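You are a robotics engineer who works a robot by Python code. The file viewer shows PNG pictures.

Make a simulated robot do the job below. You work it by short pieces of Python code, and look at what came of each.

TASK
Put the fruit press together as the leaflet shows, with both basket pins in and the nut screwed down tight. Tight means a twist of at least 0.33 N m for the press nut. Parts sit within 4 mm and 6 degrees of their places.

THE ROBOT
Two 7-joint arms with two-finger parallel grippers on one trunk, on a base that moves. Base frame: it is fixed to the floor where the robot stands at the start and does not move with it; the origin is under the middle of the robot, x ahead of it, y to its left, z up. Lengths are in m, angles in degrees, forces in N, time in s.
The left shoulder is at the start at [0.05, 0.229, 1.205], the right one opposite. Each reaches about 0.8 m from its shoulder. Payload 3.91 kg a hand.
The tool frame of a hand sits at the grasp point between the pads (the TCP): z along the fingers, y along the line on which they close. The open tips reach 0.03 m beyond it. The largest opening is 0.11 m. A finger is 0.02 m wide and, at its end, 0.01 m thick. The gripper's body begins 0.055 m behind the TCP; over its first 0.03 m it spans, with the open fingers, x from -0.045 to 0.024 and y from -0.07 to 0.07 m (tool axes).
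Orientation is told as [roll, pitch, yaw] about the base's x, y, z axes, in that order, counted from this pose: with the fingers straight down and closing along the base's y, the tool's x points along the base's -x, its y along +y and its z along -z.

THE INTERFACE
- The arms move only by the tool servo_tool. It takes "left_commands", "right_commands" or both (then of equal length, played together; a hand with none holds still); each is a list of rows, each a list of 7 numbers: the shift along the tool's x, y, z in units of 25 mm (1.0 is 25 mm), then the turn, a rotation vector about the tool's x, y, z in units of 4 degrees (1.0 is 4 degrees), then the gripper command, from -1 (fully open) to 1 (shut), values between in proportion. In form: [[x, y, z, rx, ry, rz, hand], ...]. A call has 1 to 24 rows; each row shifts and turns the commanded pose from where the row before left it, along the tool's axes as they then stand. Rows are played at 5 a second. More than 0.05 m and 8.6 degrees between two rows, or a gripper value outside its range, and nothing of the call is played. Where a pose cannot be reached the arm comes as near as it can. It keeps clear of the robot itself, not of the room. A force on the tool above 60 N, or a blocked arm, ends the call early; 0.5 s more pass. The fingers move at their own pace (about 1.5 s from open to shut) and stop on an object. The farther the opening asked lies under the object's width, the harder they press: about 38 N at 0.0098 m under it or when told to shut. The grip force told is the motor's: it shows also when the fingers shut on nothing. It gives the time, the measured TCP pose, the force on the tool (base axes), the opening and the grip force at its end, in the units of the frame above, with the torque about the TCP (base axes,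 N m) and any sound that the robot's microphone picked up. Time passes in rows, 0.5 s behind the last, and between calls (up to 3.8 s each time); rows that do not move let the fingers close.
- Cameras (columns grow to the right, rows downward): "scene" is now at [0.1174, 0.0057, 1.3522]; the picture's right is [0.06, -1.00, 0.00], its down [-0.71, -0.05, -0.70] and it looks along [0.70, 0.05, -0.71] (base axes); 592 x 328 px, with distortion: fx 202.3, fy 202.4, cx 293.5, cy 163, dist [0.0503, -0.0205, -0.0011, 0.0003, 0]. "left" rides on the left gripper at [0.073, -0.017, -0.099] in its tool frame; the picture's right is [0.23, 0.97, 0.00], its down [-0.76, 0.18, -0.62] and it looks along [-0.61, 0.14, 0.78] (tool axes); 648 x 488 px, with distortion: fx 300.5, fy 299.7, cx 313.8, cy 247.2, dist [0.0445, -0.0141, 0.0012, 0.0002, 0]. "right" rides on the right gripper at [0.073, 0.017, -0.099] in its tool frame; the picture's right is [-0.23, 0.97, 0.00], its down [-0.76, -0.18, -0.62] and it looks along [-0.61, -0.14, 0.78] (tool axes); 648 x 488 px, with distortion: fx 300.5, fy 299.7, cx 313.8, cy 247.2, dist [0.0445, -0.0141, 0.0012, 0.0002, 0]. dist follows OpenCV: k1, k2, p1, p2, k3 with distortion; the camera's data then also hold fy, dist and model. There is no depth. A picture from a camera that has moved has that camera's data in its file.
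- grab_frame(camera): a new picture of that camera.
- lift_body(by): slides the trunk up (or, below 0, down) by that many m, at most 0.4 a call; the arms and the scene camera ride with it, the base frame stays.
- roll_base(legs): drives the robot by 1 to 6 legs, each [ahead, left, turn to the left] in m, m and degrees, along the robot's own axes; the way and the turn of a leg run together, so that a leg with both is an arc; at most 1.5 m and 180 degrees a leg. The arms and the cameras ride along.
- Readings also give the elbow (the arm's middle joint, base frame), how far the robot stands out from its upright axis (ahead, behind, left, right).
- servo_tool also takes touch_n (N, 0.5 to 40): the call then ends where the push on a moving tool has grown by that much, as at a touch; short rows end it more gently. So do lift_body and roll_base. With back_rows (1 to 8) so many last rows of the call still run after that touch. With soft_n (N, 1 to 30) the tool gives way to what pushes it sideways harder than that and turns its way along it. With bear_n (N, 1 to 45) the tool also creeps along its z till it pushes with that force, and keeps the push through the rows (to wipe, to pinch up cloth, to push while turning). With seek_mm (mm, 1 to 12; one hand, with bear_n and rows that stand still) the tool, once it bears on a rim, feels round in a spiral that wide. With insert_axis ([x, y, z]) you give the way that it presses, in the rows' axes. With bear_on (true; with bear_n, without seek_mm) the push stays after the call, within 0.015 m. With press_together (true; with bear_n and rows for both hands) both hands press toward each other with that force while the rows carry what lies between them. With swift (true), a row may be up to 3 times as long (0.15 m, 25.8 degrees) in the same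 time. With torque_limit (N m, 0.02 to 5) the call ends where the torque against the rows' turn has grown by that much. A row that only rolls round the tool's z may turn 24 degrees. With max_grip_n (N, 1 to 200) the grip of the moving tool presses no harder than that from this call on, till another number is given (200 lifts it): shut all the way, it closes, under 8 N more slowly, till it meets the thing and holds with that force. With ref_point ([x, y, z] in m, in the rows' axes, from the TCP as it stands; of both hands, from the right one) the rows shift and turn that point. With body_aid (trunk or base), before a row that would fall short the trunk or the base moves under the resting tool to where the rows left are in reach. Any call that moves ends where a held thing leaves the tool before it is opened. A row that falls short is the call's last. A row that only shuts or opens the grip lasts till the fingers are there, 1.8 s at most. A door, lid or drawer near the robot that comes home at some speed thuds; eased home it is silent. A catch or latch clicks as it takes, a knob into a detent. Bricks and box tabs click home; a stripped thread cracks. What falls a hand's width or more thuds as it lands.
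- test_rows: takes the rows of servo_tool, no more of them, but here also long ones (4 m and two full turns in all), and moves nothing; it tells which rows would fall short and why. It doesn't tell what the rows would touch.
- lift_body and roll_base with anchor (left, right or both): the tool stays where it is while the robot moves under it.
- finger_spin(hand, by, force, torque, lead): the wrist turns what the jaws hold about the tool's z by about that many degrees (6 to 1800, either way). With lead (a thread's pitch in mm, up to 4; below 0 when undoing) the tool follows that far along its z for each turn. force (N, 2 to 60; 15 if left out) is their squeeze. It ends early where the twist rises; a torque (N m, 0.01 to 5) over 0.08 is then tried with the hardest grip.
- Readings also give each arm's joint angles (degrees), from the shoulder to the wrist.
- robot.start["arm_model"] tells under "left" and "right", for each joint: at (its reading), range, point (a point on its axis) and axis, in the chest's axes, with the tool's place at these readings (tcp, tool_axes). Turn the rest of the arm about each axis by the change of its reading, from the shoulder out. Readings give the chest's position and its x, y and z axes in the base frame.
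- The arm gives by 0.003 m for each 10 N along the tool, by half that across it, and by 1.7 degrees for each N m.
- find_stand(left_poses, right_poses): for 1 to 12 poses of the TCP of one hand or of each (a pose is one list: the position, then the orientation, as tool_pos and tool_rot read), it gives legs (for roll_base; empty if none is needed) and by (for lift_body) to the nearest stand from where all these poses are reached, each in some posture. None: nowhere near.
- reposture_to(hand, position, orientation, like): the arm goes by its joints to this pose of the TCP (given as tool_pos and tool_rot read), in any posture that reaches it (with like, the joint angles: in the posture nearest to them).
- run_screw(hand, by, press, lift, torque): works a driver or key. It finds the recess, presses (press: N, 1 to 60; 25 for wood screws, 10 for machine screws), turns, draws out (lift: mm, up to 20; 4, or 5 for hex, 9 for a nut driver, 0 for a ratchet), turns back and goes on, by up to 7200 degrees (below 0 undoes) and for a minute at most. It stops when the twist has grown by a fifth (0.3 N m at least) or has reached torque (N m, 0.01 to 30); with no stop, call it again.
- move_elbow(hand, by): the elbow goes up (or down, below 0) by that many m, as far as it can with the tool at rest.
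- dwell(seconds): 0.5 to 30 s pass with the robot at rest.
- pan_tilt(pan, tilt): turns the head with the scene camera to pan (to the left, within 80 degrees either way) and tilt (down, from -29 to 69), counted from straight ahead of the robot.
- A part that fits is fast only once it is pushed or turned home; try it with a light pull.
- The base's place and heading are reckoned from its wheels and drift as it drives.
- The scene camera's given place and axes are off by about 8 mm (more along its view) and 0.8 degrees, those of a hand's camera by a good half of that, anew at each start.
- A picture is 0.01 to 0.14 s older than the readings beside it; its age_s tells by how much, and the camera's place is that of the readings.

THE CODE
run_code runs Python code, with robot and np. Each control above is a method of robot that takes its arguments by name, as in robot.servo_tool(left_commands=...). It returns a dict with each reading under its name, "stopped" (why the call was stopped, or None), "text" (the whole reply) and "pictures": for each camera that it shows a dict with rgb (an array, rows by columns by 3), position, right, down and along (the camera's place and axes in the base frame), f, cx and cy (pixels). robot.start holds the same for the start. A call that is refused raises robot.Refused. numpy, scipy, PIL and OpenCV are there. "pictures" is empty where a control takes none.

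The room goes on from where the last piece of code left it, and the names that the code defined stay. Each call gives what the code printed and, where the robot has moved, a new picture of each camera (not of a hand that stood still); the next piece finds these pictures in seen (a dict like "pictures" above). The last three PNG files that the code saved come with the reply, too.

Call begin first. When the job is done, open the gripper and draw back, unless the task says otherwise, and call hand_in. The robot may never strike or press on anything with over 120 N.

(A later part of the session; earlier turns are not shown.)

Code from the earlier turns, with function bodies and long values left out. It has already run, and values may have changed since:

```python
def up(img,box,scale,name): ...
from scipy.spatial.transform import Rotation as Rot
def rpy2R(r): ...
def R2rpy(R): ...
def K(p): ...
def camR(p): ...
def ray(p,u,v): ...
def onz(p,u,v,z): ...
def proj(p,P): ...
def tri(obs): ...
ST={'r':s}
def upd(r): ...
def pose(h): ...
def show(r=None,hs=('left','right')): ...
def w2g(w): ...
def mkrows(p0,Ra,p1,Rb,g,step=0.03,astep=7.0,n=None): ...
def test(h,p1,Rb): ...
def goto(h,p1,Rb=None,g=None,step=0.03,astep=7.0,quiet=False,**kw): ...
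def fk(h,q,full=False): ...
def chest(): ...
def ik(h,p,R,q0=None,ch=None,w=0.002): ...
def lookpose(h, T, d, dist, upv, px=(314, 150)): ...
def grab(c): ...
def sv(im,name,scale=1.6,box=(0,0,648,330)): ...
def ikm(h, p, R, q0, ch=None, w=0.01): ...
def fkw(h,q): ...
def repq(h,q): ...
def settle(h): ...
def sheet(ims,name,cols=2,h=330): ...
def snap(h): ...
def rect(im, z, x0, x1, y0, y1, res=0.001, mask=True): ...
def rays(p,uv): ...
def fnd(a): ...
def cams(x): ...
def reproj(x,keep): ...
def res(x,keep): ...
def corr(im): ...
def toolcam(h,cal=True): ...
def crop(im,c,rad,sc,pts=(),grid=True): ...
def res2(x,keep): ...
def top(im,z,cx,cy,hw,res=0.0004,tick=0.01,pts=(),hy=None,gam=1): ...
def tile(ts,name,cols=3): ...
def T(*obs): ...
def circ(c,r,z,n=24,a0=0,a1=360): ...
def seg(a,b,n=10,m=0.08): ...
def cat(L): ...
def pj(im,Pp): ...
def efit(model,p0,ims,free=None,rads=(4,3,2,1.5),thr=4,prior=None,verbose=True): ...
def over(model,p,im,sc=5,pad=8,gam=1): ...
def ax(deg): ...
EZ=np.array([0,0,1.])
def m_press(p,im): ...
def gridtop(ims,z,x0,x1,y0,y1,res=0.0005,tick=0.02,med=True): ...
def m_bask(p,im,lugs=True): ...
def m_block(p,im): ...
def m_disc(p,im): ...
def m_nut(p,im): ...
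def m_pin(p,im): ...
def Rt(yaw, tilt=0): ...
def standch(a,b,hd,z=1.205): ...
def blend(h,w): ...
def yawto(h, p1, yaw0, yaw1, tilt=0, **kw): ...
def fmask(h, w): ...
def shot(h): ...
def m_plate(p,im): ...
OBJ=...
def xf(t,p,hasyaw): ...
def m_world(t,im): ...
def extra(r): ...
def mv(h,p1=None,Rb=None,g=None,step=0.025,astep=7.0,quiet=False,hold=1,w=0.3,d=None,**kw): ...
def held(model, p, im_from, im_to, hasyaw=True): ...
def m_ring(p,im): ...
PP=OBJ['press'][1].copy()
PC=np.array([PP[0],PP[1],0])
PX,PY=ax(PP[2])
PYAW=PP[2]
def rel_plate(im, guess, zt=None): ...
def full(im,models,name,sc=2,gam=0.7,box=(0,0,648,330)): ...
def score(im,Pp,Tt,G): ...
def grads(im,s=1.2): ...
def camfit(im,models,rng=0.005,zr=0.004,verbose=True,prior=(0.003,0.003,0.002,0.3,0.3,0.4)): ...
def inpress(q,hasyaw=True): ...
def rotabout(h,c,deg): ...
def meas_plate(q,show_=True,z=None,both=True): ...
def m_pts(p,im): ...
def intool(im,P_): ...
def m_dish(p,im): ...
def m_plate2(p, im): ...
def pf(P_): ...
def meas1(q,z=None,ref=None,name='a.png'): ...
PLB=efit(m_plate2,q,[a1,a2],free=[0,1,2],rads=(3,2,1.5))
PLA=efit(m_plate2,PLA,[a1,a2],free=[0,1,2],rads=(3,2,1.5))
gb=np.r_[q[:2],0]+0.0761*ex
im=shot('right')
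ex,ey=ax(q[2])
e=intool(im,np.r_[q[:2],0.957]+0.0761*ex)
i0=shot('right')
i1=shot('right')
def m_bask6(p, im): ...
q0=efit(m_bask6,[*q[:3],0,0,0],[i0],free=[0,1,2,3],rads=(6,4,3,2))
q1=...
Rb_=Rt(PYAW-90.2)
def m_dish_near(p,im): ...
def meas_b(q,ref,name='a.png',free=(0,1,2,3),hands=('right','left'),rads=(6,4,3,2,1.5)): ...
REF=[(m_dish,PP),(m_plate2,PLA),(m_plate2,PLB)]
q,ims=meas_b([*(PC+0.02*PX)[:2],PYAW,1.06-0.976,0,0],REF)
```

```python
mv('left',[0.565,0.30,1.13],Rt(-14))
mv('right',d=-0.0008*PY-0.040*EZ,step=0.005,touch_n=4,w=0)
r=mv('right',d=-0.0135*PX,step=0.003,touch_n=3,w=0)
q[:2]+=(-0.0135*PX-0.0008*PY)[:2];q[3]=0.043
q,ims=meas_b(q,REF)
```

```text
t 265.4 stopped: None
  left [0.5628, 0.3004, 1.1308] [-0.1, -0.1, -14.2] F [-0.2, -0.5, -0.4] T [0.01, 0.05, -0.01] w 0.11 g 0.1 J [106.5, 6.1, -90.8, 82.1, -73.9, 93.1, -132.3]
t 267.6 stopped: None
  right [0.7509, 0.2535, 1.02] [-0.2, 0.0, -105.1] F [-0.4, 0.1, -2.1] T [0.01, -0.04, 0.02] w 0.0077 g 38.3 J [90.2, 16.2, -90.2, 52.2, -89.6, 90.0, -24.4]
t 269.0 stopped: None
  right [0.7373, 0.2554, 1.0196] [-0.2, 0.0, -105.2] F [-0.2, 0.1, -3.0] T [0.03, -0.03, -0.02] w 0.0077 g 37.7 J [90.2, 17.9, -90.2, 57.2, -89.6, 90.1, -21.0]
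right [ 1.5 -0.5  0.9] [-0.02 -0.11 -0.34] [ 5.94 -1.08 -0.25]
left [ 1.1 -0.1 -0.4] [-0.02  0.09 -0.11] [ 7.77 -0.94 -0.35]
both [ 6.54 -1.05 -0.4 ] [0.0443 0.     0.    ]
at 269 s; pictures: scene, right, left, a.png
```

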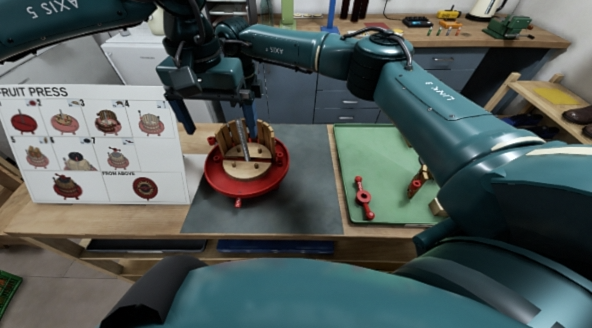

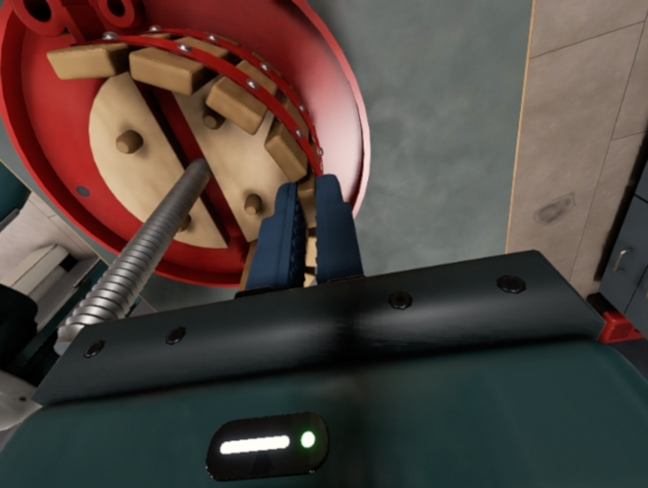

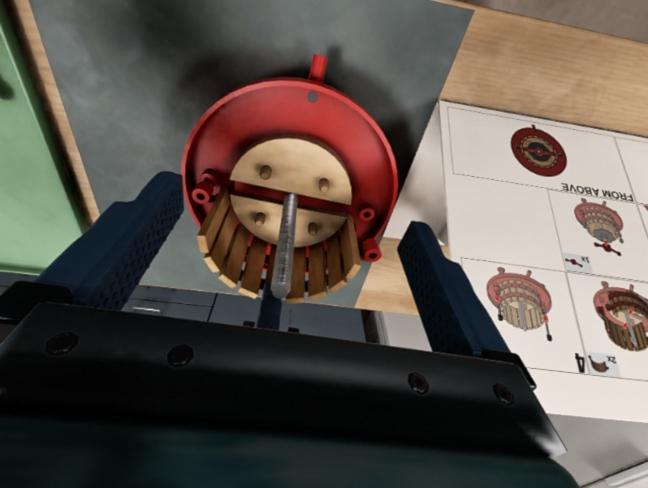

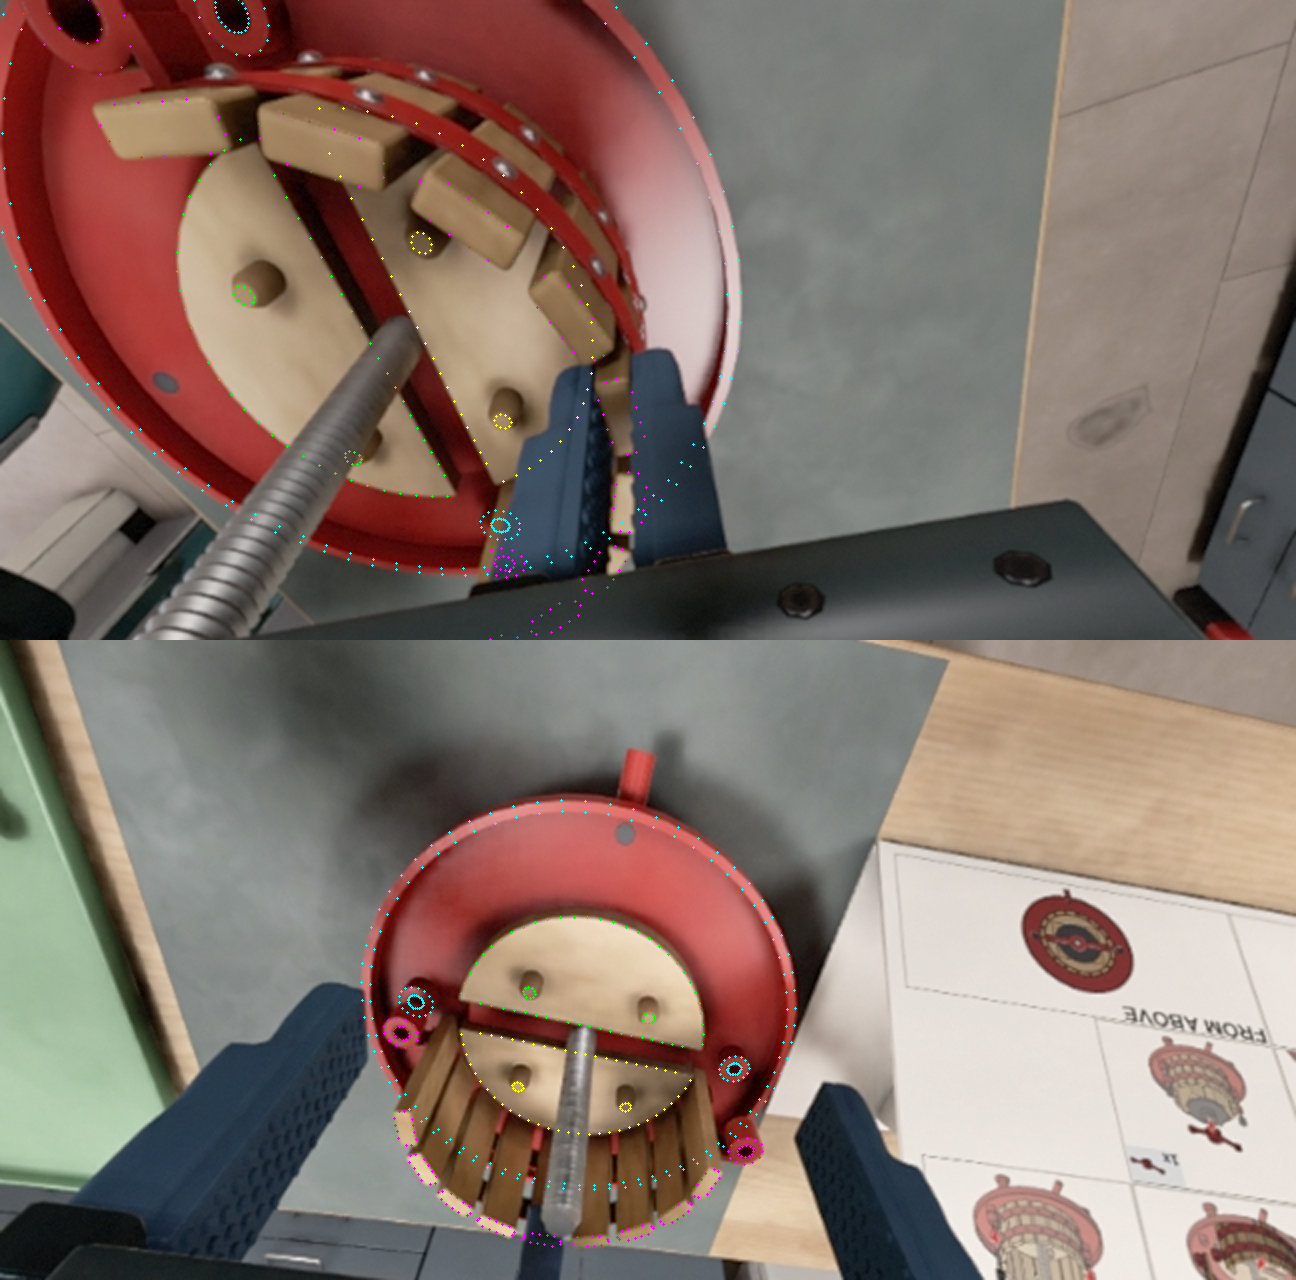

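```python
p1,R1=rotabout('right',q[:2],0.35);dd=-0.0063*PX+0.0008*PY
r=mv('right',p1+dd,R1,step=0.002,touch_n=3,w=0)
q[:2]+=dd[:2];q[2]+=0.35
q,ims=meas_b(q,REF,name=None)
r=mv('right',d=[0,0,-0.008],step=0.001,touch_n=3,w=0)
q[3]=0.040;q,ims=meas_b(q,REF)
```

```text
t 270.2 stopped: None
  right [0.7322, 0.2582, 1.02] [-0.2, 0.0, -105.1] F [-1.0, 0.8, -2.1] T [-0.02, -0.09, 0.0] w 0.0077 g 37.8 J [90.2, 18.2, -90.2, 58.6, -89.6, 90.0, -20.0]
right [1.2 0.2 0.2] [-0.08 -0.09 -0.32] [ 2.05  0.06 -0.35]
left [ 0.9 -0.  -0.3] [-0.04  0.07 -0.1 ] [ 1.33 -0.19 -0.28]
both [ 1.83 -0.03 -0.33] [0.0438 0.     0.    ]
   >> ["stopped in row 6 (right hand): the force on the tool changed by as much as was asked; the commanded pose now lies on the row's line, as far along as the tool got"]
t 271.9 stopped: stopped in row 6 (right hand): the force on the tool changed by as much as was asked; the commanded pose now lies on the row's line, as far along as the tool got
  right [0.732, 0.2577, 1.0166] [-0.2, 0.0, -105.1] F [0.2, -0.2, -3.1] T [-0.03, -0.07, -0.01] w 0.0077 g 38.1 J [89.8, 18.4, -90.3, 59.0, -89.7, 89.7, -19.8]
right [1.2 0.  0.2] [-0.11 -0.06 -0.2 ] [ 0.93 -0.56 -0.34]
left [ 0.9 -0.5 -0.4] [ 0.04  0.06 -0.08] [ 1.25 -0.87 -0.34]
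both [ 1.08 -0.66 -0.32] [0.0402 0.     0.    ]
at 272 s; pictures: scene, right, a.png
```

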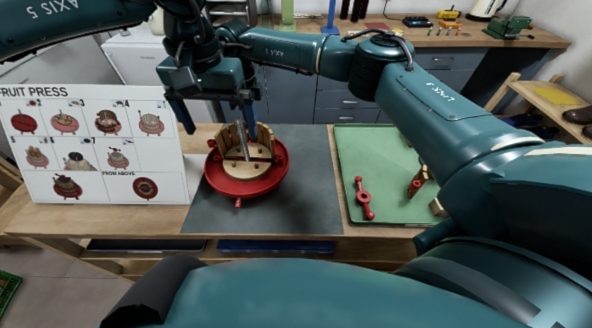

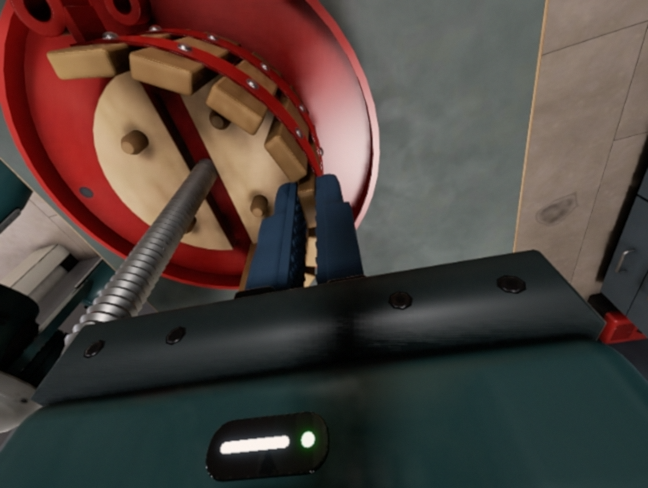

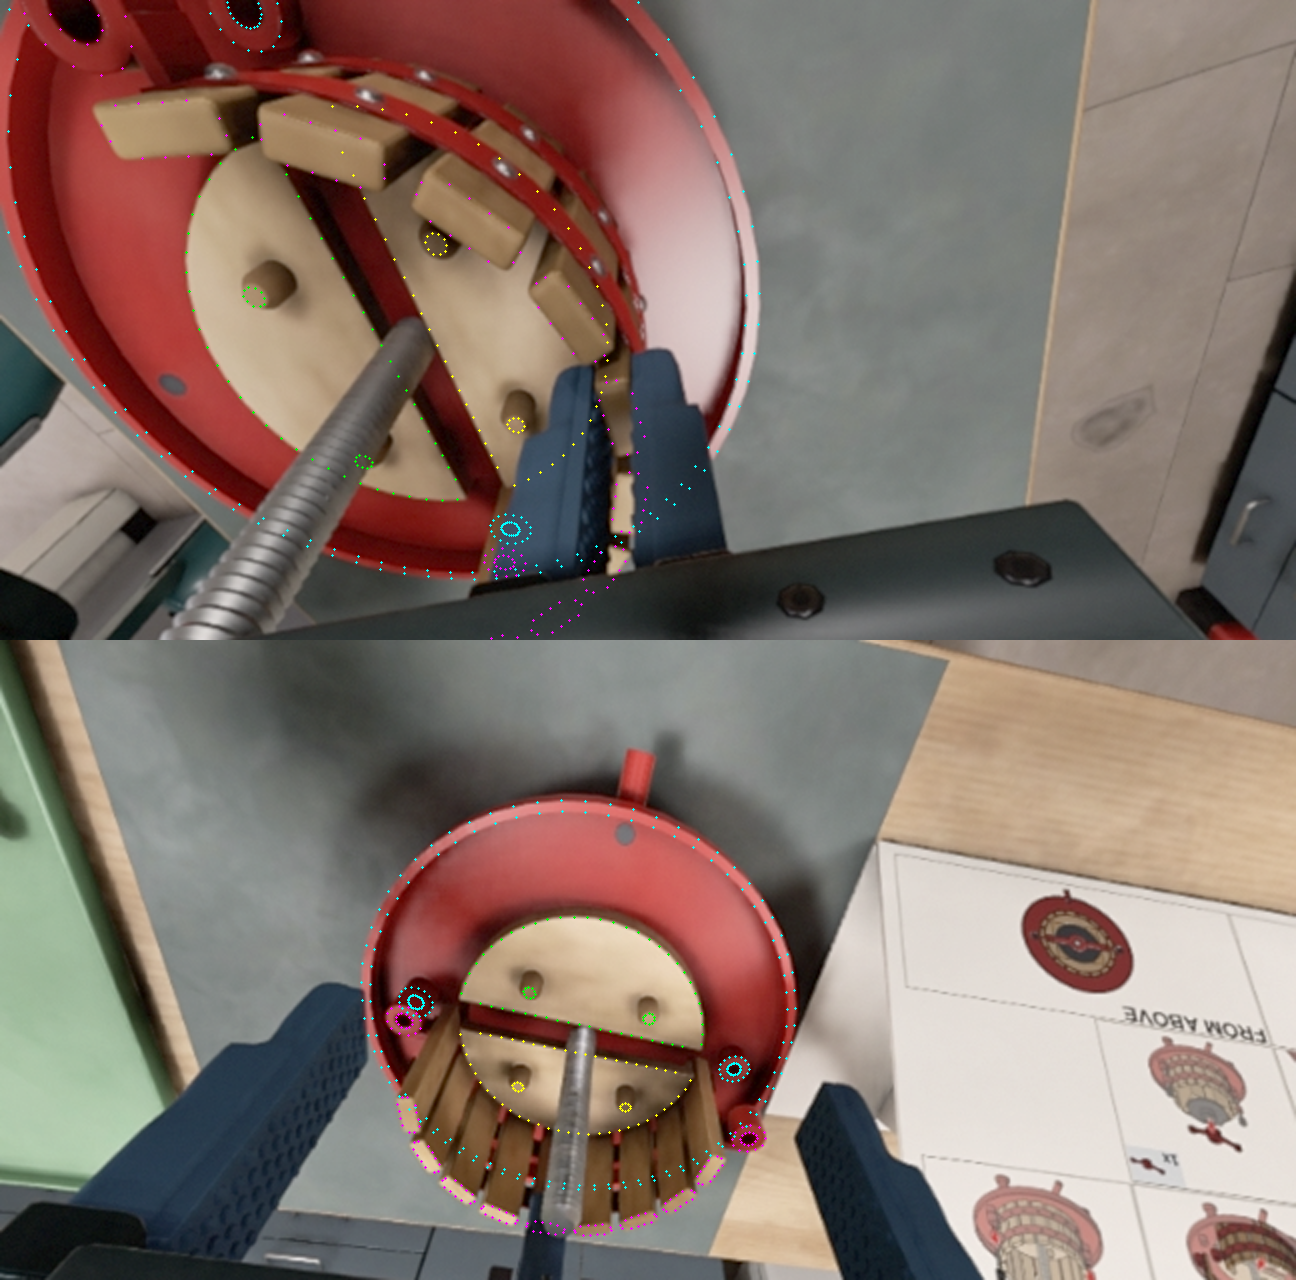

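```python
def trim_b(q,ref,hands,n=6,tol=(0.35,0.35,0.15),tgt=(0,0,0)):
    for it in range(n):
        e=inpress(q)-np.array(tgt)
        if (np.abs(e)<tol).all():break
        p1,R1=rotabout('right',q[:2],-0.8*e[2]);dd=-0.8*(e[0]*PX+e[1]*PY)/1e3
        r=mv('right',p1+dd,R1,w=0,quiet=True,hold=2)
        print('F',r['right_force'])
        q,ims=meas_b(q,ref,name=None,hands=hands,rads=(4,3,2,1.5))
    return q
mv('right',d=[0,0,0.0008],w=0,quiet=True)
q=trim_b(q,REF,('right','left'))
```

```text
F [0.7, -0.4, -2.6]
right [ 1.1 -0.5  0.7] [-0.09 -0.19 -0.17] [-1.31  0.5  -1.37]
left [ 0.5  0.  -0.5] [-0.04 -0.   -0.1 ] [0.79 0.41 0.17]
both [-0.54  0.42  0.16] [0.0416 0.     0.    ]
F [0.3, -0.1, -2.4]
right [ 1.3 -0.8  0.6] [-0.05 -0.16 -0.2 ] [-0.36  0.32  0.07]
left [ 0.6  0.2 -0.5] [-0.05  0.01 -0.13] [-0.63  0.35  0.17]
both [-0.42  0.33  0.1 ] [0.0415 0.     0.    ]
F [0.0, 0.0, -1.8]
right [ 1.2 -0.6  0.7] [-0.07 -0.18 -0.21] [-0.49  0.39  0.07]
left [ 0.5  0.1 -0.5] [-0.04 -0.01 -0.12] [-0.55  0.36  0.17]
both [-0.47  0.38  0.1 ] [0.0415 0.     0.    ]
F [0.5, -0.7, -1.8]
right [2.  0.9 0.6] [-0.15 -0.07 -0.38] [ 0.43  0.95 -0.46]
left [ 0.7  0.2 -0.5] [-0.06  0.02 -0.14] [ 0.72  0.47 -0.3 ]
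both [ 0.66  0.72 -0.29] [0.0415 0.     0.    ]
F [0.4, 0.4, -2.0]
right [1.5 0.5 0.6] [-0.12 -0.14 -0.31] [ 0.03 -0.31  0.01]
left [ 0.8 -0.4 -0.3] [ 0.    0.05 -0.04] [ 0.55 -0.45  0.29]
both [ 0.35 -0.4   0.2 ] [0.0418 0.     0.    ]
F [0.3, 0.4, -2.4]
right [ 1.7 -0.7  1.2] [-0.14 -0.06 -0.29] [-0.72 -0.1   0.01]
left [ 0.4 -0.4 -0.6] [-0.   -0.02 -0.02] [-0.22 -0.43  0.28]
both [-0.39 -0.29  0.23] [0.042 0.    0.   ]
at 277 s; pictures: scene
```

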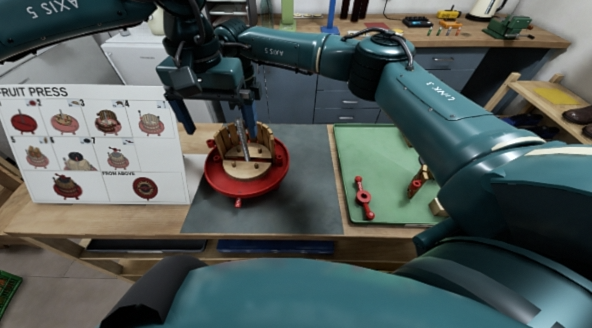

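```python
r=mv('right',d=[0,0,-0.002],step=0.001,w=0,hold=2)
q[3]=0.040;q,ims=meas_b(q,REF,name=None,rads=(3,2,1.5))
```

```text
t 277.5 stopped: None
  right [0.7304, 0.2594, 1.0165] [0.0, 0.0, -104.7] F [0.4, 0.0, 0.0] T [0.04, 0.06, -0.01] w 0.0077 g 38.1 J [89.8, 18.4, -90.3, 59.5, -89.9, 89.6, -19.8]
right [ 1.5 -0.9  0.8] [-0.14 -0.15 -0.32] [-1.18 -0.29  0.02]
left [ 0.5  0.1 -0.5] [-0.03 -0.   -0.13] [-0.75 -0.48  0.13]
both [-0.98 -0.37  0.1 ] [0.0403 0.     0.    ]
at 278 s; pictures: scene
```

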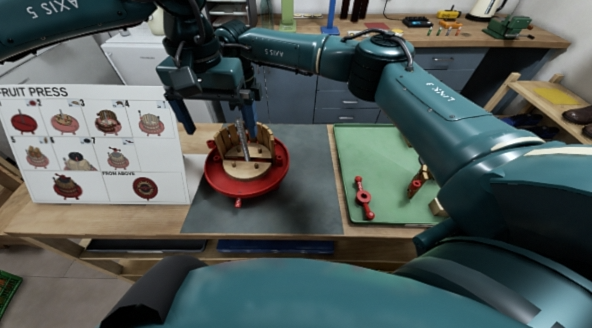

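```python
for it in range(5):
    e=inpress(q)
    if abs(e[0])<0.4 and abs(e[1])<0.5:break
    r=mv('right',d=-0.6*(e[0]*PX+e[1]*PY)/1e3,w=0,quiet=True,hold=2);print(r['right_force'])
    q,ims=meas_b(q,REF,name=None,rads=(3,2,1.5))
mv('right',g=w2g(0.028),hold=4)
mv('right',d=[0,0,0.035],step=0.007)
q,ims=meas_b(q,REF,rads=(3,2,1.5))
```

```text
[-0.5, 0.1, -0.9]
right [ 0.9 -1.   1.1] [-0.07 -0.11 -0.29] [-0.17 -0.4   0.2 ]
left [ 0.5 -0.1 -0.6] [-0.02 -0.01 -0.1 ] [-0.37 -0.48  0.25]
both [-0.21 -0.43  0.21] [0.0402 0.     0.    ]
t 279.8 stopped: None
  right [0.7311, 0.2593, 1.0147] [-0.1, 0.0, -105.1] F [-0.4, 0.1, -0.8] T [0.05, -0.01, -0.01] w 0.0278 g 0.1 J [89.8, 18.3, -90.3, 59.2, -89.9, 89.6, -19.5]
t 281.2 stopped: None
  right [0.7327, 0.2589, 1.0505] [-0.1, 0.0, -105.1] F [-0.1, -0.4, -0.2] T [0.01, 0.01, -0.01] w 0.0278 g 0.0 J [92.8, 18.0, -89.1, 58.5, -88.5, 92.9, -19.9]
right [ 0.5 -0.3 -0.1] [-0.2  -0.14 -0.22] [-0.23  0.08 -0.16]
left [ 0.5  0.3 -0.7] [-0.04 -0.02 -0.18] [-0.2  -0.04 -0.13]
both [-0.21  0.05 -0.15] [0.0402 0.     0.    ]
at 281 s; pictures: scene, right, a.png
```

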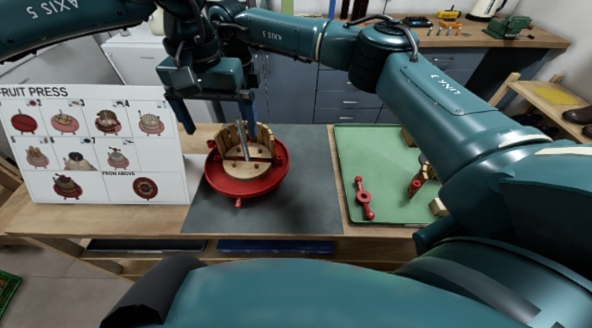

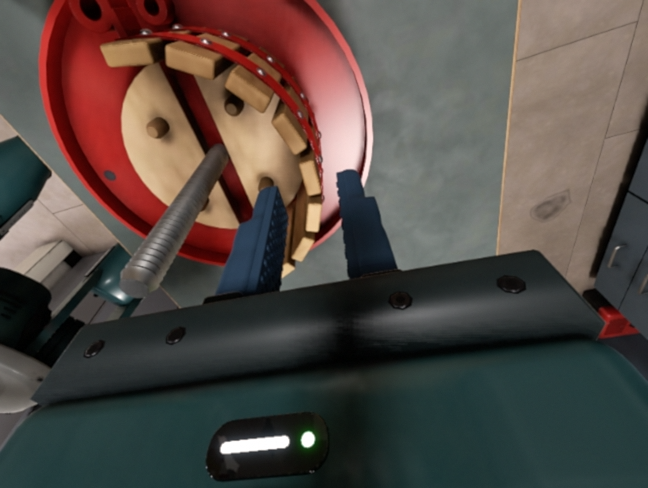

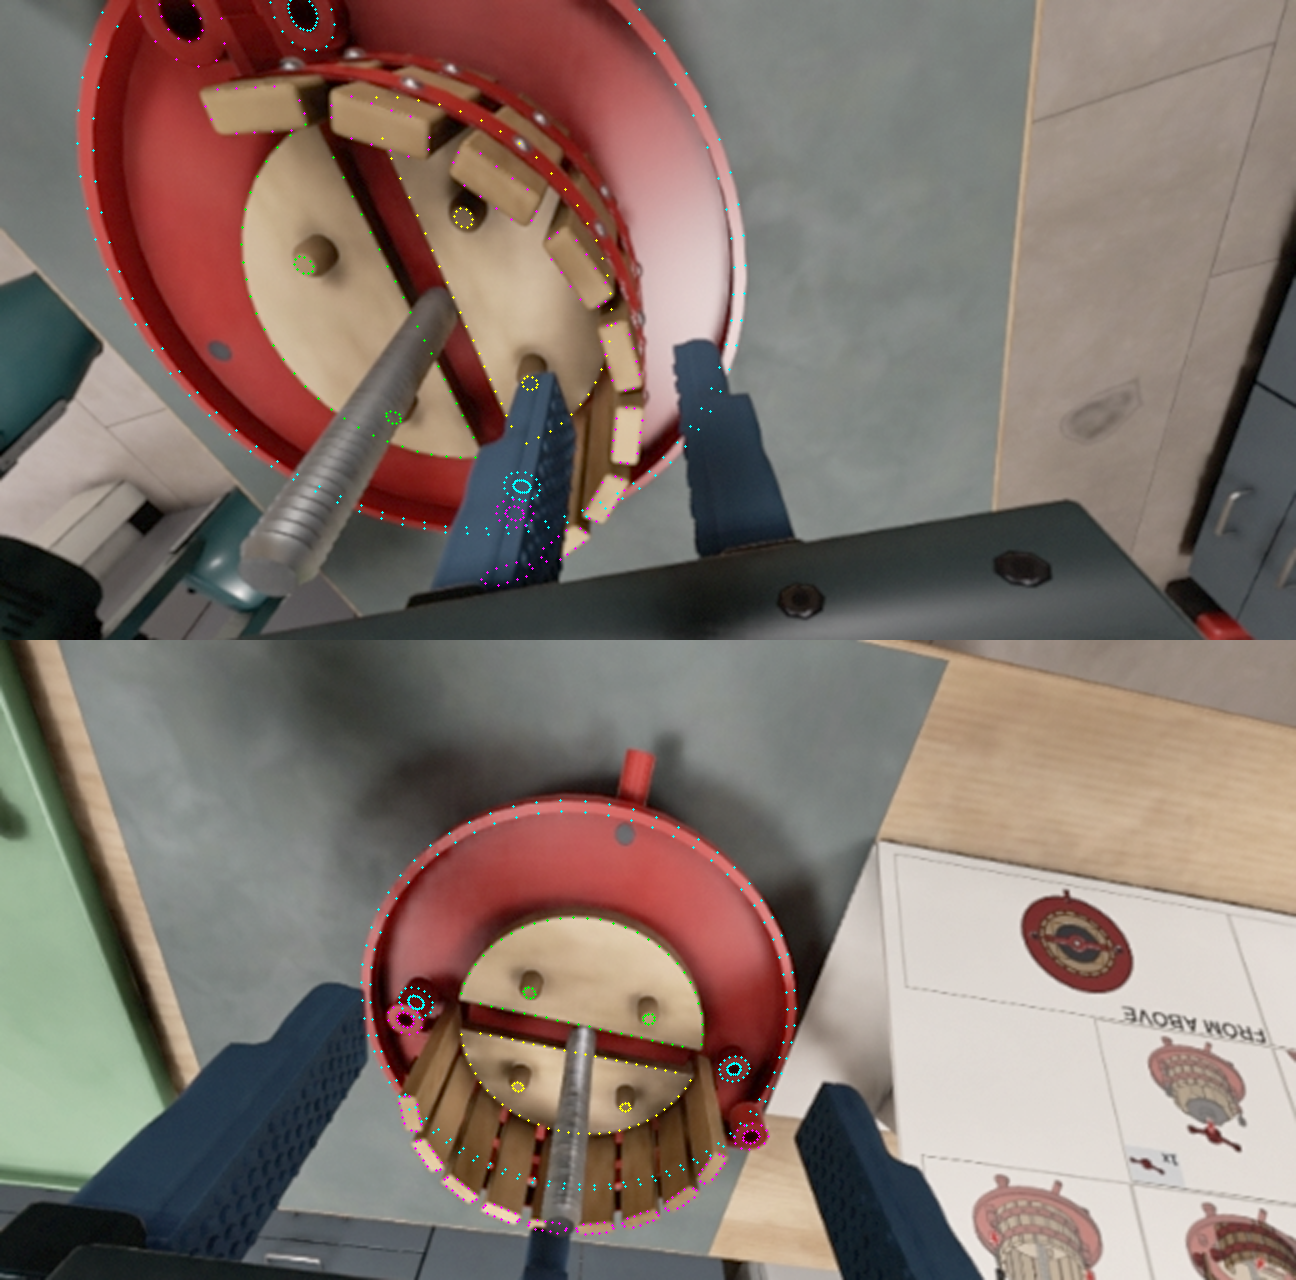

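```python
BK1=q.copy()
mv('left',[0.50,0.38,1.18],Rt(-10),quiet=True);mv('left',[0.40,0.50,1.18],Rt(-10),quiet=True)
mv('right',PC+0.085*PX+1.13*EZ,quiet=True)
mv('right',[0.66,0.0,1.12],Rt(-190),quiet=True)
p=OBJ['b2'][1];ex,ey=ax(p[2]);gb=np.r_[p[:2],0]+0.0761*ex
mv('right',gb+1.08*EZ,Rt(p[2]+90),g=w2g(0.035))
im=shot('right');q=efit(m_bask,p,[im],free=[0,1,2],rads=(4,3,2));print(q[:3]-p[:3])
full(im,[(m_bask,q),(m_pin,OBJ['n1'][1]),(m_pin,OBJ['n2'][1]),(m_disc,OBJ['disc'][1]),(m_nut,OBJ['nut'][1])],'a.png')
```

```text
t 292.6 stopped: None
  right [0.5334, -0.2417, 1.0813] [0.1, 0.1, 79.1] F [-0.8, -0.3, 0.8] T [-0.01, 0.0, 0.05] w 0.035 g 0.1 J [99.4, 105.6, -84.5, 103.9, -89.0, 104.8, 113.7]
fit [  0.4599  -0.2286 -11.114    0.0721   0.0802   0.9571   0.0103  19.964
   0.0938   0.9412   0.8973   0.0041   0.0089] n 82 med 0.23
[0.0006 0.0005 0.0181]
at 293 s; pictures: scene, right, left, a.png
```

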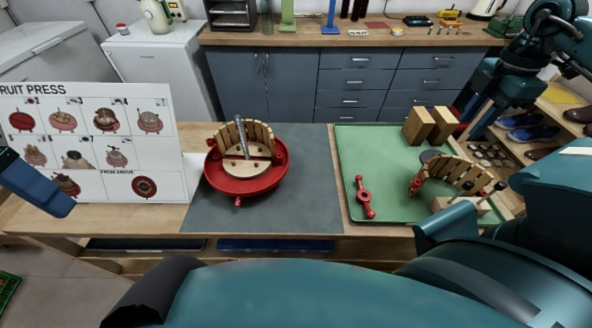

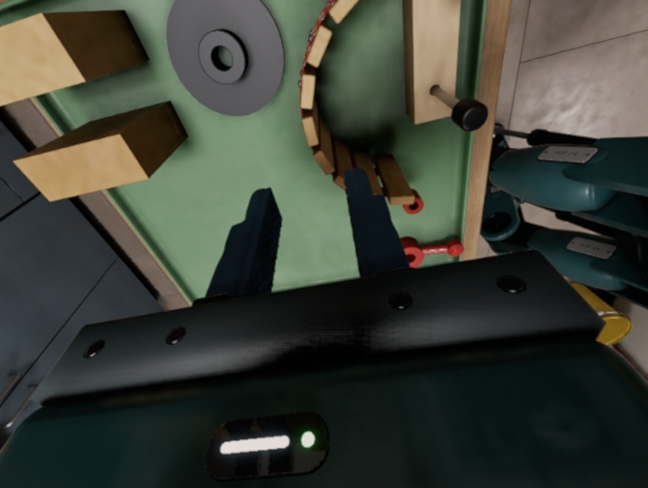

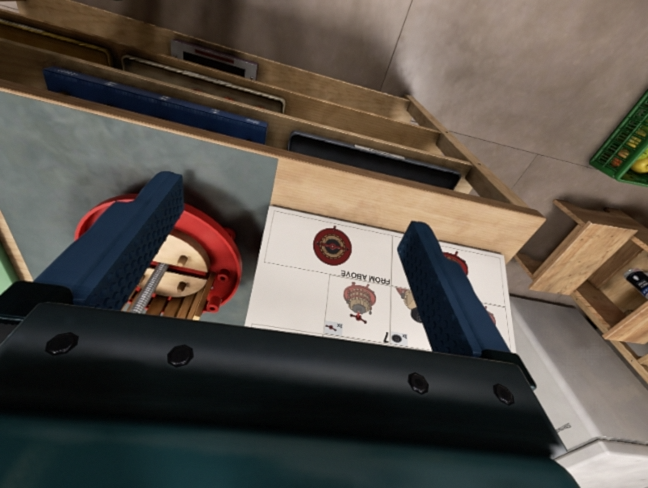

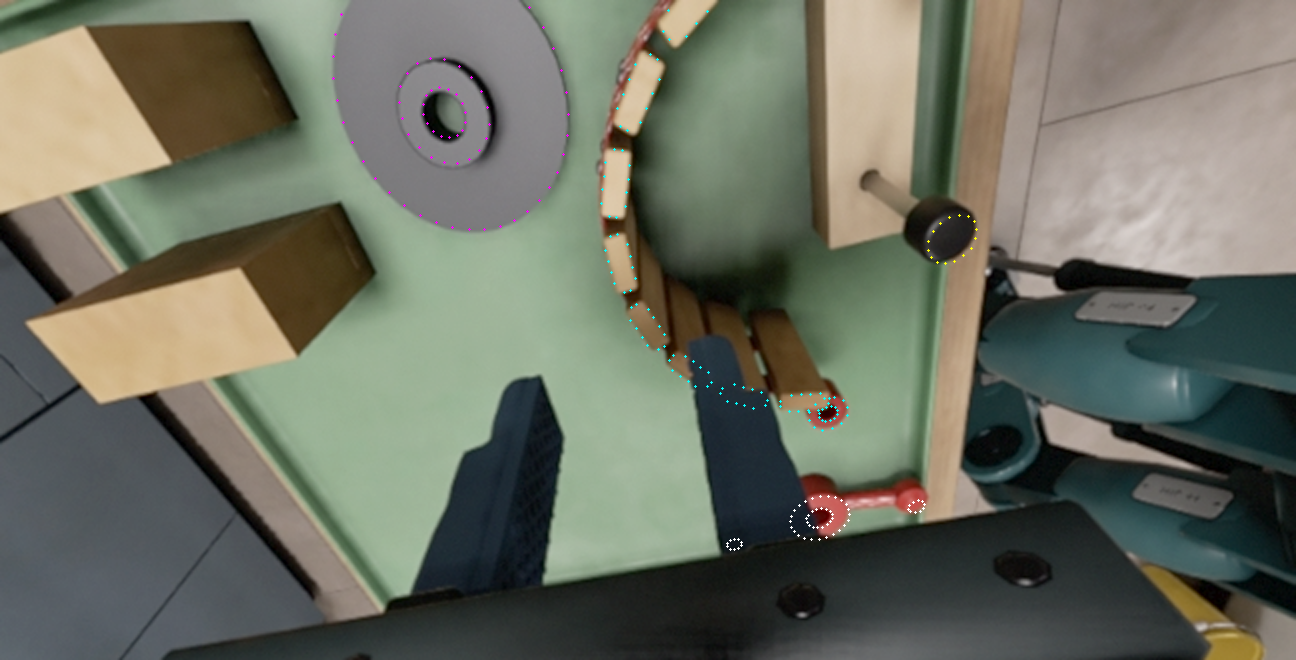

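```python
ex,ey=ax(q[2]);gb=np.r_[q[:2],0]+0.0761*ex
mv('right',gb+1.0*EZ,Rt(q[2]+90),hold=2)
im=shot('right');q=efit(m_bask,q,[im],free=[0,1,2],rads=(6,4,3,2),prior=[0.003,0.003,0.5]+[1]*10);ex,ey=ax(q[2]);e=intool(im,np.r_[q[:2],0.957]+0.0761*ex);print('slat in tool',e,'yaw',q[2]+90-R2rpy(im['tR'])[2])
full(im,[(m_bask,q)],'b.png')
if np.abs(e[:2]).max()<0.003:
    mv('right',d=im['tR']@[e[0],e[1],0]+[0,0,-0.024],step=0.005,touch_n=4)
    mv('right',g=1,max_grip_n=38,hold=6)
    i0=shot('right')
    mv('right',d=[0,0,0.025],step=0.005,hold=3)
    i1=shot('right')
    q0=efit(m_bask6,[*q[:3],0,0,0],[i0],free=[0,1,2],rads=(6,4,3,2))
    full(i0,[(m_bask6,q0)],'a.png')
```

```text
t 293.8 stopped: None
  right [0.5356, -0.2438, 1.001] [0.1, 0.1, 79.2] F [-0.8, 0.9, -0.2] T [0.0, 0.0, 0.02] w 0.035 g 0.0 J [92.6, 107.2, -94.2, 104.7, -91.3, 88.7, 112.9]
fit [  0.4598  -0.2294 -10.9707   0.0721   0.0802   0.9571   0.0103  19.964
   0.0938   0.9412   0.8973   0.0041   0.0089] n 60 med 0.21
slat in tool [-0.      0.001   0.0441] yaw -0.17074974695994172
t 295.2 stopped: None
  right [0.5347, -0.2458, 0.9774] [0.1, 0.1, 79.2] F [0.4, 0.6, 0.3] T [0.0, -0.01, -0.02] w 0.035 g 0.0 J [91.8, 107.3, -97.4, 104.3, -92.0, 84.8, 112.5]
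t 297.4 stopped: None
  right [0.5346, -0.2458, 0.9774] [0.1, 0.1, 79.2] F [0.2, 0.3, 0.0] T [0.01, 0.0, 0.0] w 0.0078 g 38.3 J [91.8, 107.3, -97.4, 104.3, -92.0, 84.8, 112.5]
t 299.1 stopped: None
  right [0.5347, -0.2453, 1.0017] [0.0, 0.1, 79.2] F [-0.2, 0.2, -2.0] T [-0.02, -0.08, 0.01] w 0.0078 g 37.7 J [92.4, 107.7, -93.4, 104.9, -91.1, 89.2, 112.7]
fit [  0.4604  -0.2288 -11.174    0.       0.       0.    ] n 32 med 0.26
at 299 s; pictures: scene, right, b.png, a.png
```

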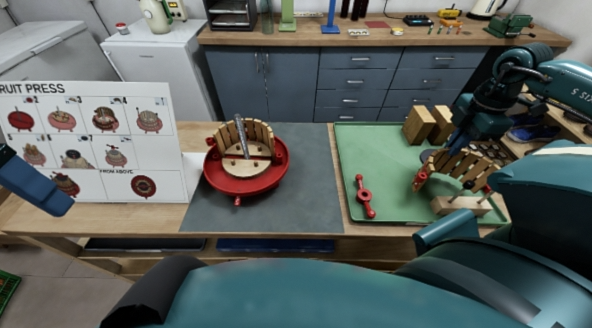

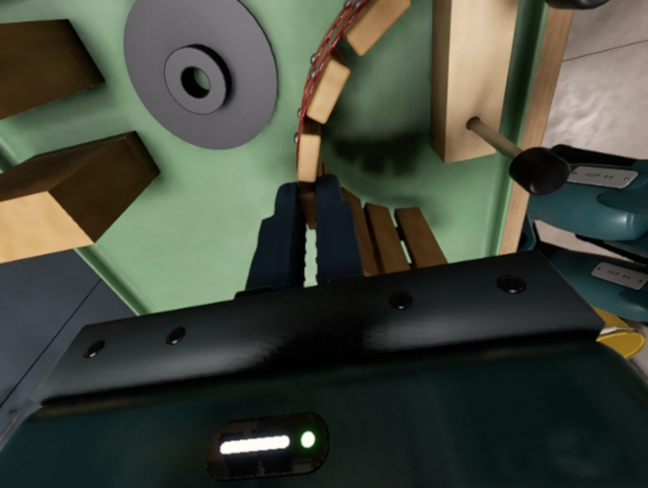

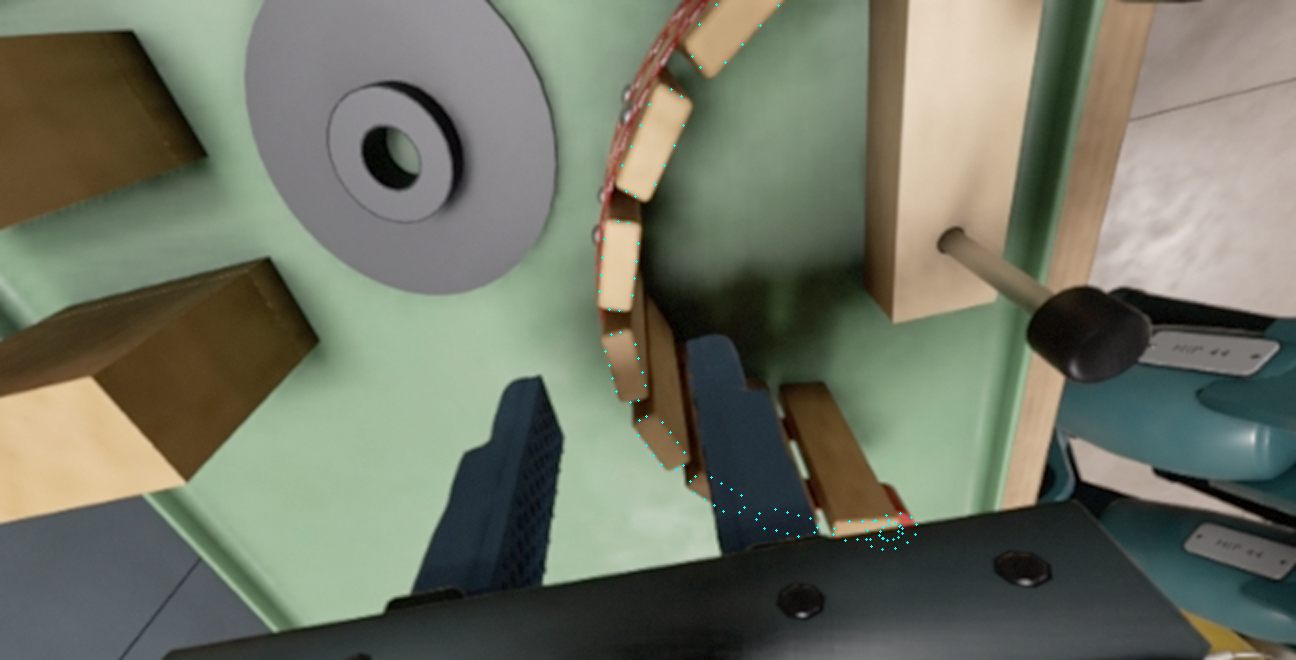

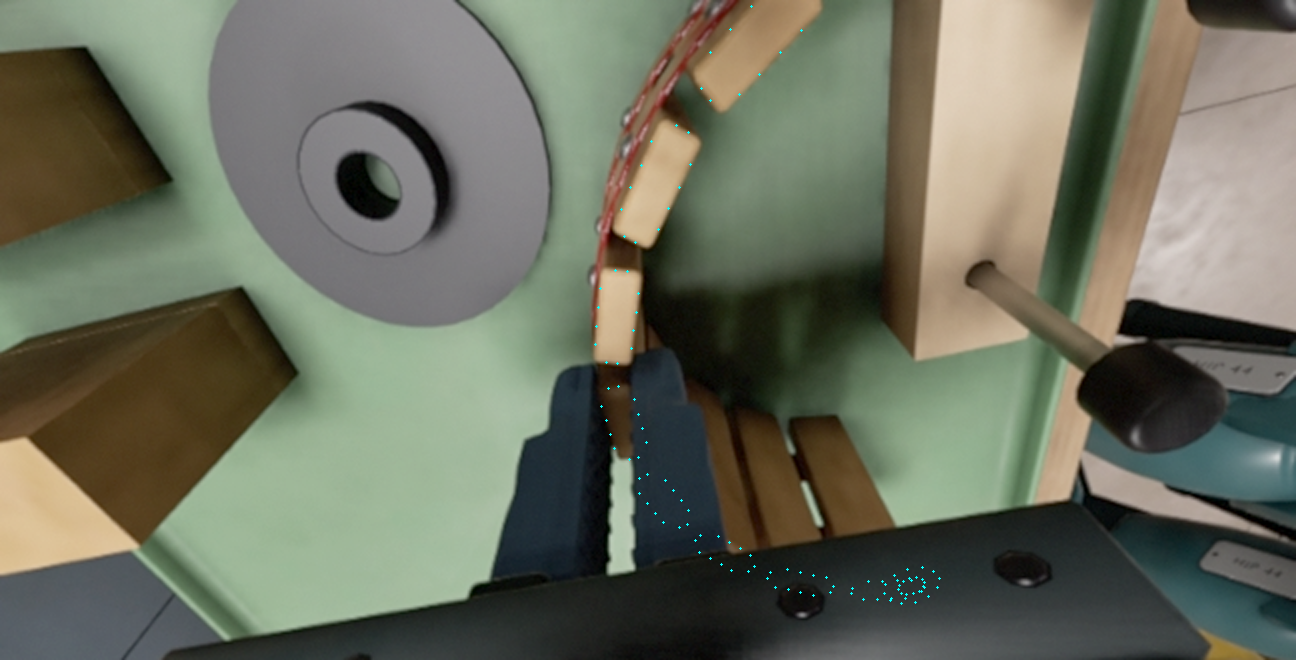

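```python
mv('right',d=[0,0,0.122],step=0.015,quiet=True)
mv('right',[0.57,-0.12,1.125],Rt(-230),step=0.02,astep=5,quiet=True)
mv('right',[0.55,-0.02,1.125],Rt(-160),step=0.02,astep=5,quiet=True)
Rb_=Rt(PYAW-89.7)
mv('right',PC-0.12*PX-0.22*PY+1.125*EZ,Rb_,step=0.02,astep=5,quiet=True)
mv('right',PC-0.12*PX+1.125*EZ,Rb_,step=0.015)
mv('right',PC-0.105*PX+1.07*EZ,Rb_,step=0.01,touch_n=4)
print(ikm('left',[0.46,0.44,1.12],Rt(-35,-5),ST['r']['left_joint angles']))
```

```text
t 313.9 stopped: None
  right [0.5445, 0.3105, 1.1245] [0.1, 0.1, -104.7] F [-0.1, 0.6, -2.0] T [0.03, 0.07, -0.02] w 0.0078 g 38.1 J [98.9, 19.6, -81.4, 96.7, -80.3, 100.4, 17.8]
t 316.5 stopped: None
  right [0.5573, 0.3042, 1.0691] [0.1, 0.0, -104.7] F [-0.2, -0.4, -2.9] T [0.01, 0.07, -0.01] w 0.0078 g 38.3 J [94.6, 21.6, -86.0, 97.8, -85.0, 95.1, 15.7]
(array([ 114.,   35.,  -98.,  113.,  -68.,   93., -153.]), 0.0, 0.0, array([0.315, 0.686, 1.311]))
at 317 s; pictures: scene, right
```

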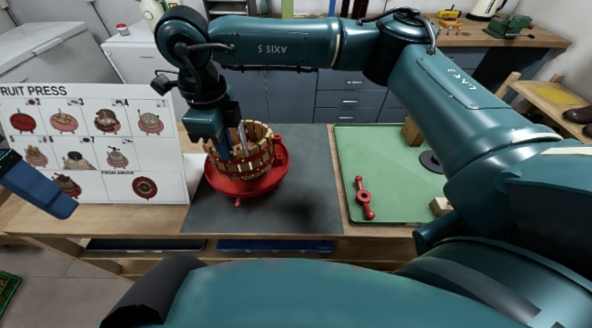

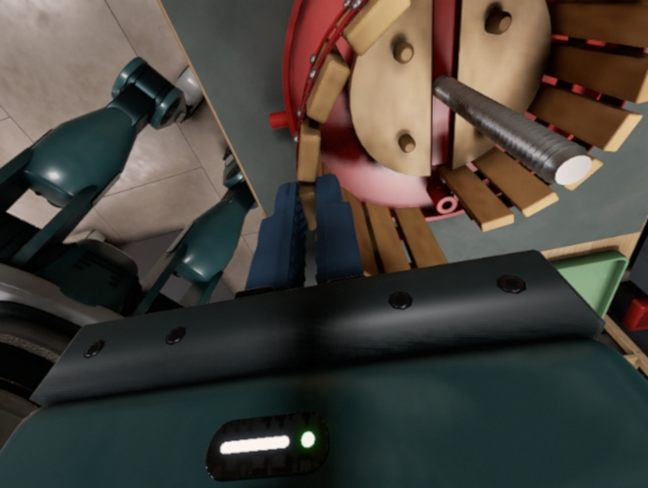

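```python
mv('left',[0.47,0.455,1.09],Rt(-38),step=0.015)
REF2=REF+[(m_bask6,BK1)]
q=np.array([*(PC-0.029*PX)[:2],PYAW+180,1.069-0.9774,0,0])
q,ims=meas_b(q,REF2)
```

```text
t 318.8 stopped: None
  left [0.4674, 0.455, 1.0911] [0.3, -0.1, -37.9] F [0.1, -0.5, -0.1] T [0.04, 0.01, -0.02] w 0.11 g 0.1 J [101.8, 40.6, -89.0, 116.4, -78.4, 93.8, -156.2]
right [ 1.8  0.4 -0.3] [-0.08 -0.03 -0.32] [-23.62   8.23   6.18]
left [0.1 0.7 0.1] [-0.08 -0.01  0.3 ] [-29.  -0.   0.]
both [-24.25   3.75   4.76] [0.0823 0.     0.    ]
at 319 s; pictures: scene, left, a.png
```

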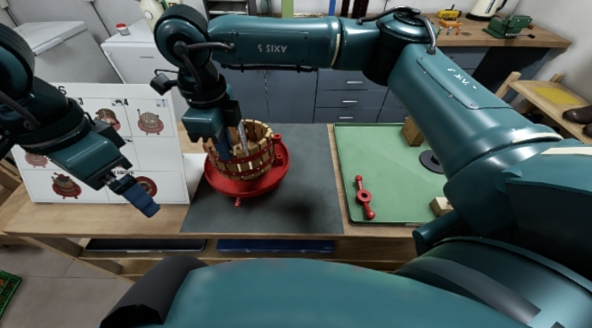

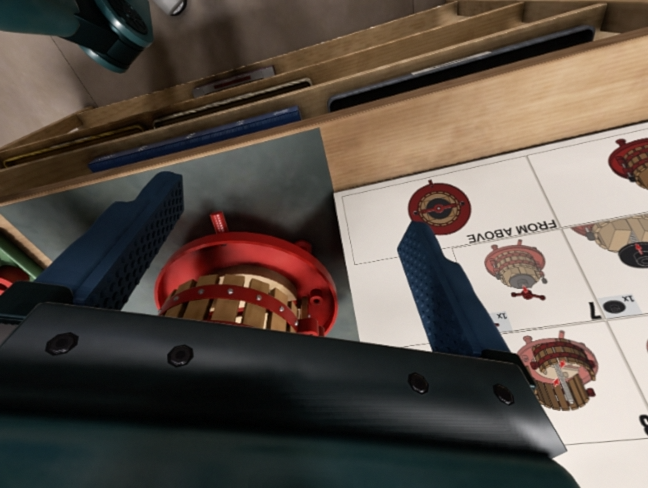

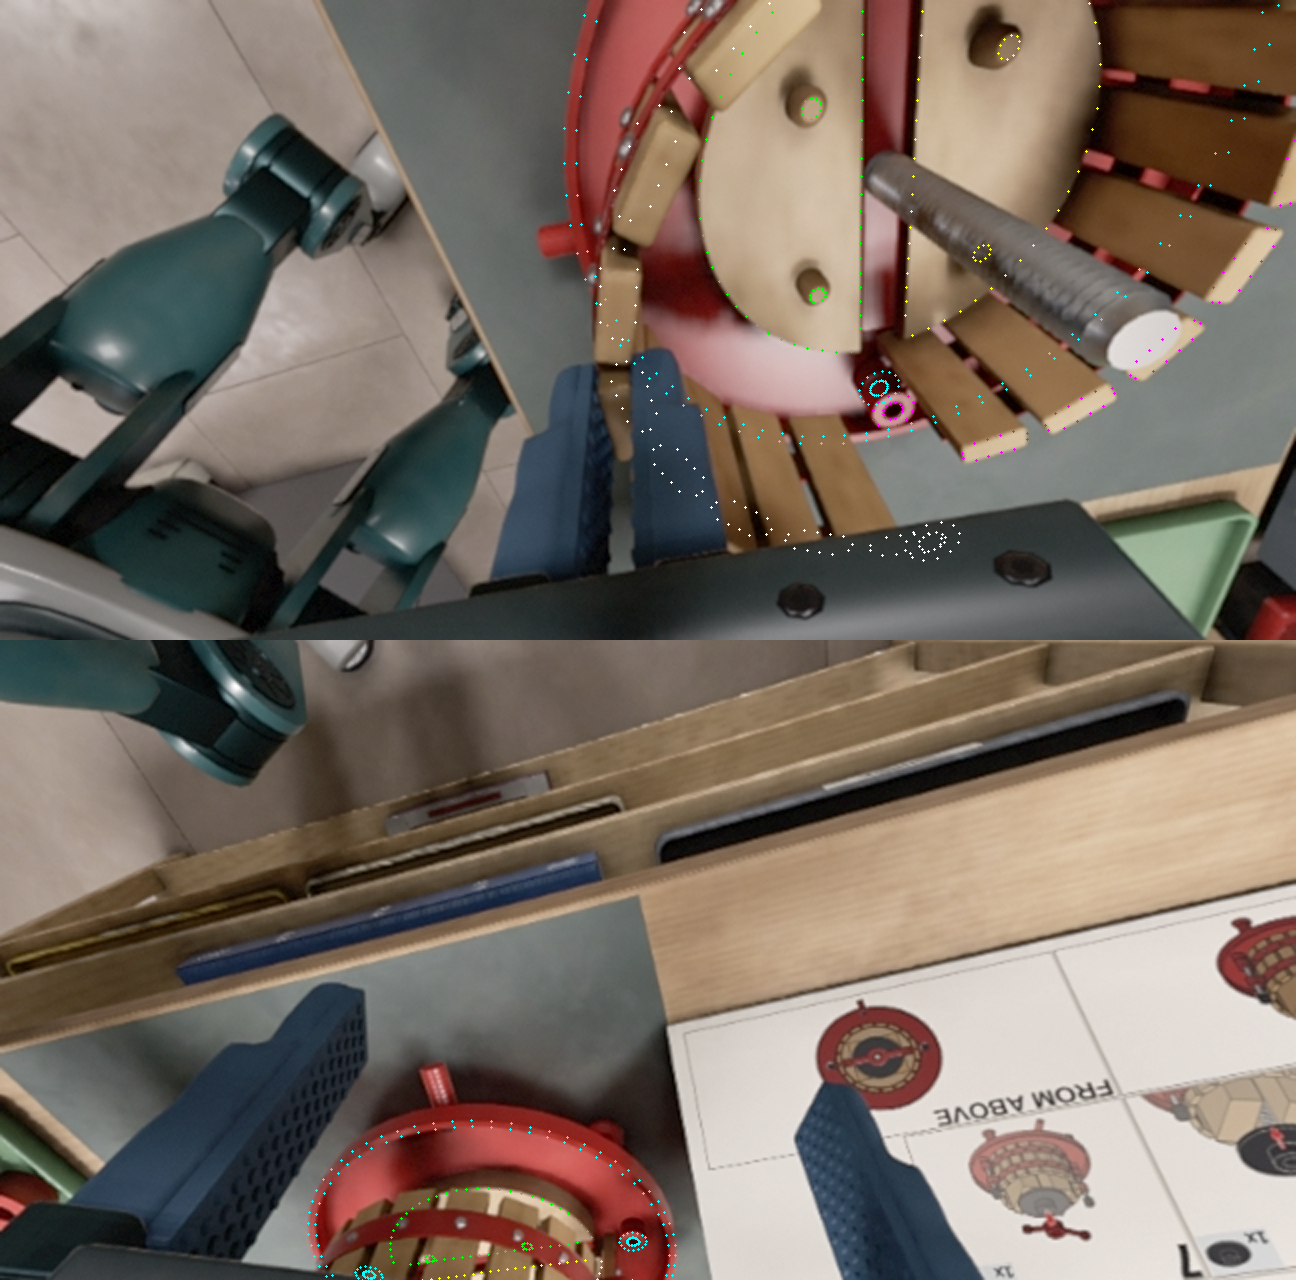

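```python
def carry_b(q0,ia,ib):
    # basket params in picture ib, if it is fixed to the camera as in ia
    Q=camR(ib)@np.linalg.inv(camR(ia));ex,ey=ax(q0[2]);zt=OBJ['b1'][1][5]
    f=lambda X_:Q@(X_-ia['position'])+ib['position']
    c=f(np.r_[q0[:2],zt+q0[3]]+0.0761*ex);e2=Q@ex;e3=Q@ey;yaw=np.degrees(np.arctan2(e2[1],e2[0]));ex2,_=ax(yaw)
    return np.array([*(c-0.0761*ex2)[:2],yaw,c[2]-zt,-np.degrees(np.arcsin(e2[2])),np.degrees(np.arcsin(e3[2]))])
mv('left',[0.47,0.455,1.10],Rt(-38,18),step=0.015)
a=camfit(shot('right'),REF2);b=camfit(shot('left'),[(m_dish,PP),(m_bask6,BK1)])
qp=carry_b(q0,i0,a);print(inpress(qp),qp[3:])
tile([full(i_,[(m_dish,PP),(m_bask6,BK1),(m_bask6,qp)],None,2,box=(0,0,648,320)) for i_ in(a,b)],'a.png',1)
```

```text
t 320.0 stopped: None
  left [0.471, 0.4557, 1.0993] [0.1, -17.8, -38.0] F [0.1, 0.0, 0.0] T [0.01, 0.0, -0.02] w 0.11 g 0.1 J [98.7, 51.2, -84.1, 125.6, -85.2, 80.6, -156.9]
camera correction mm/deg [ 1.7101  0.3413 -0.0457 -0.0218 -0.0231 -0.3061]
camera correction mm/deg [-0.7737  0.1401  3.0124  0.2021  0.3087 -0.0501]
[-26.63  -3.42  -0.06] [0.0931 0.0793 0.1985]
at 320 s; pictures: scene, left, a.png
```

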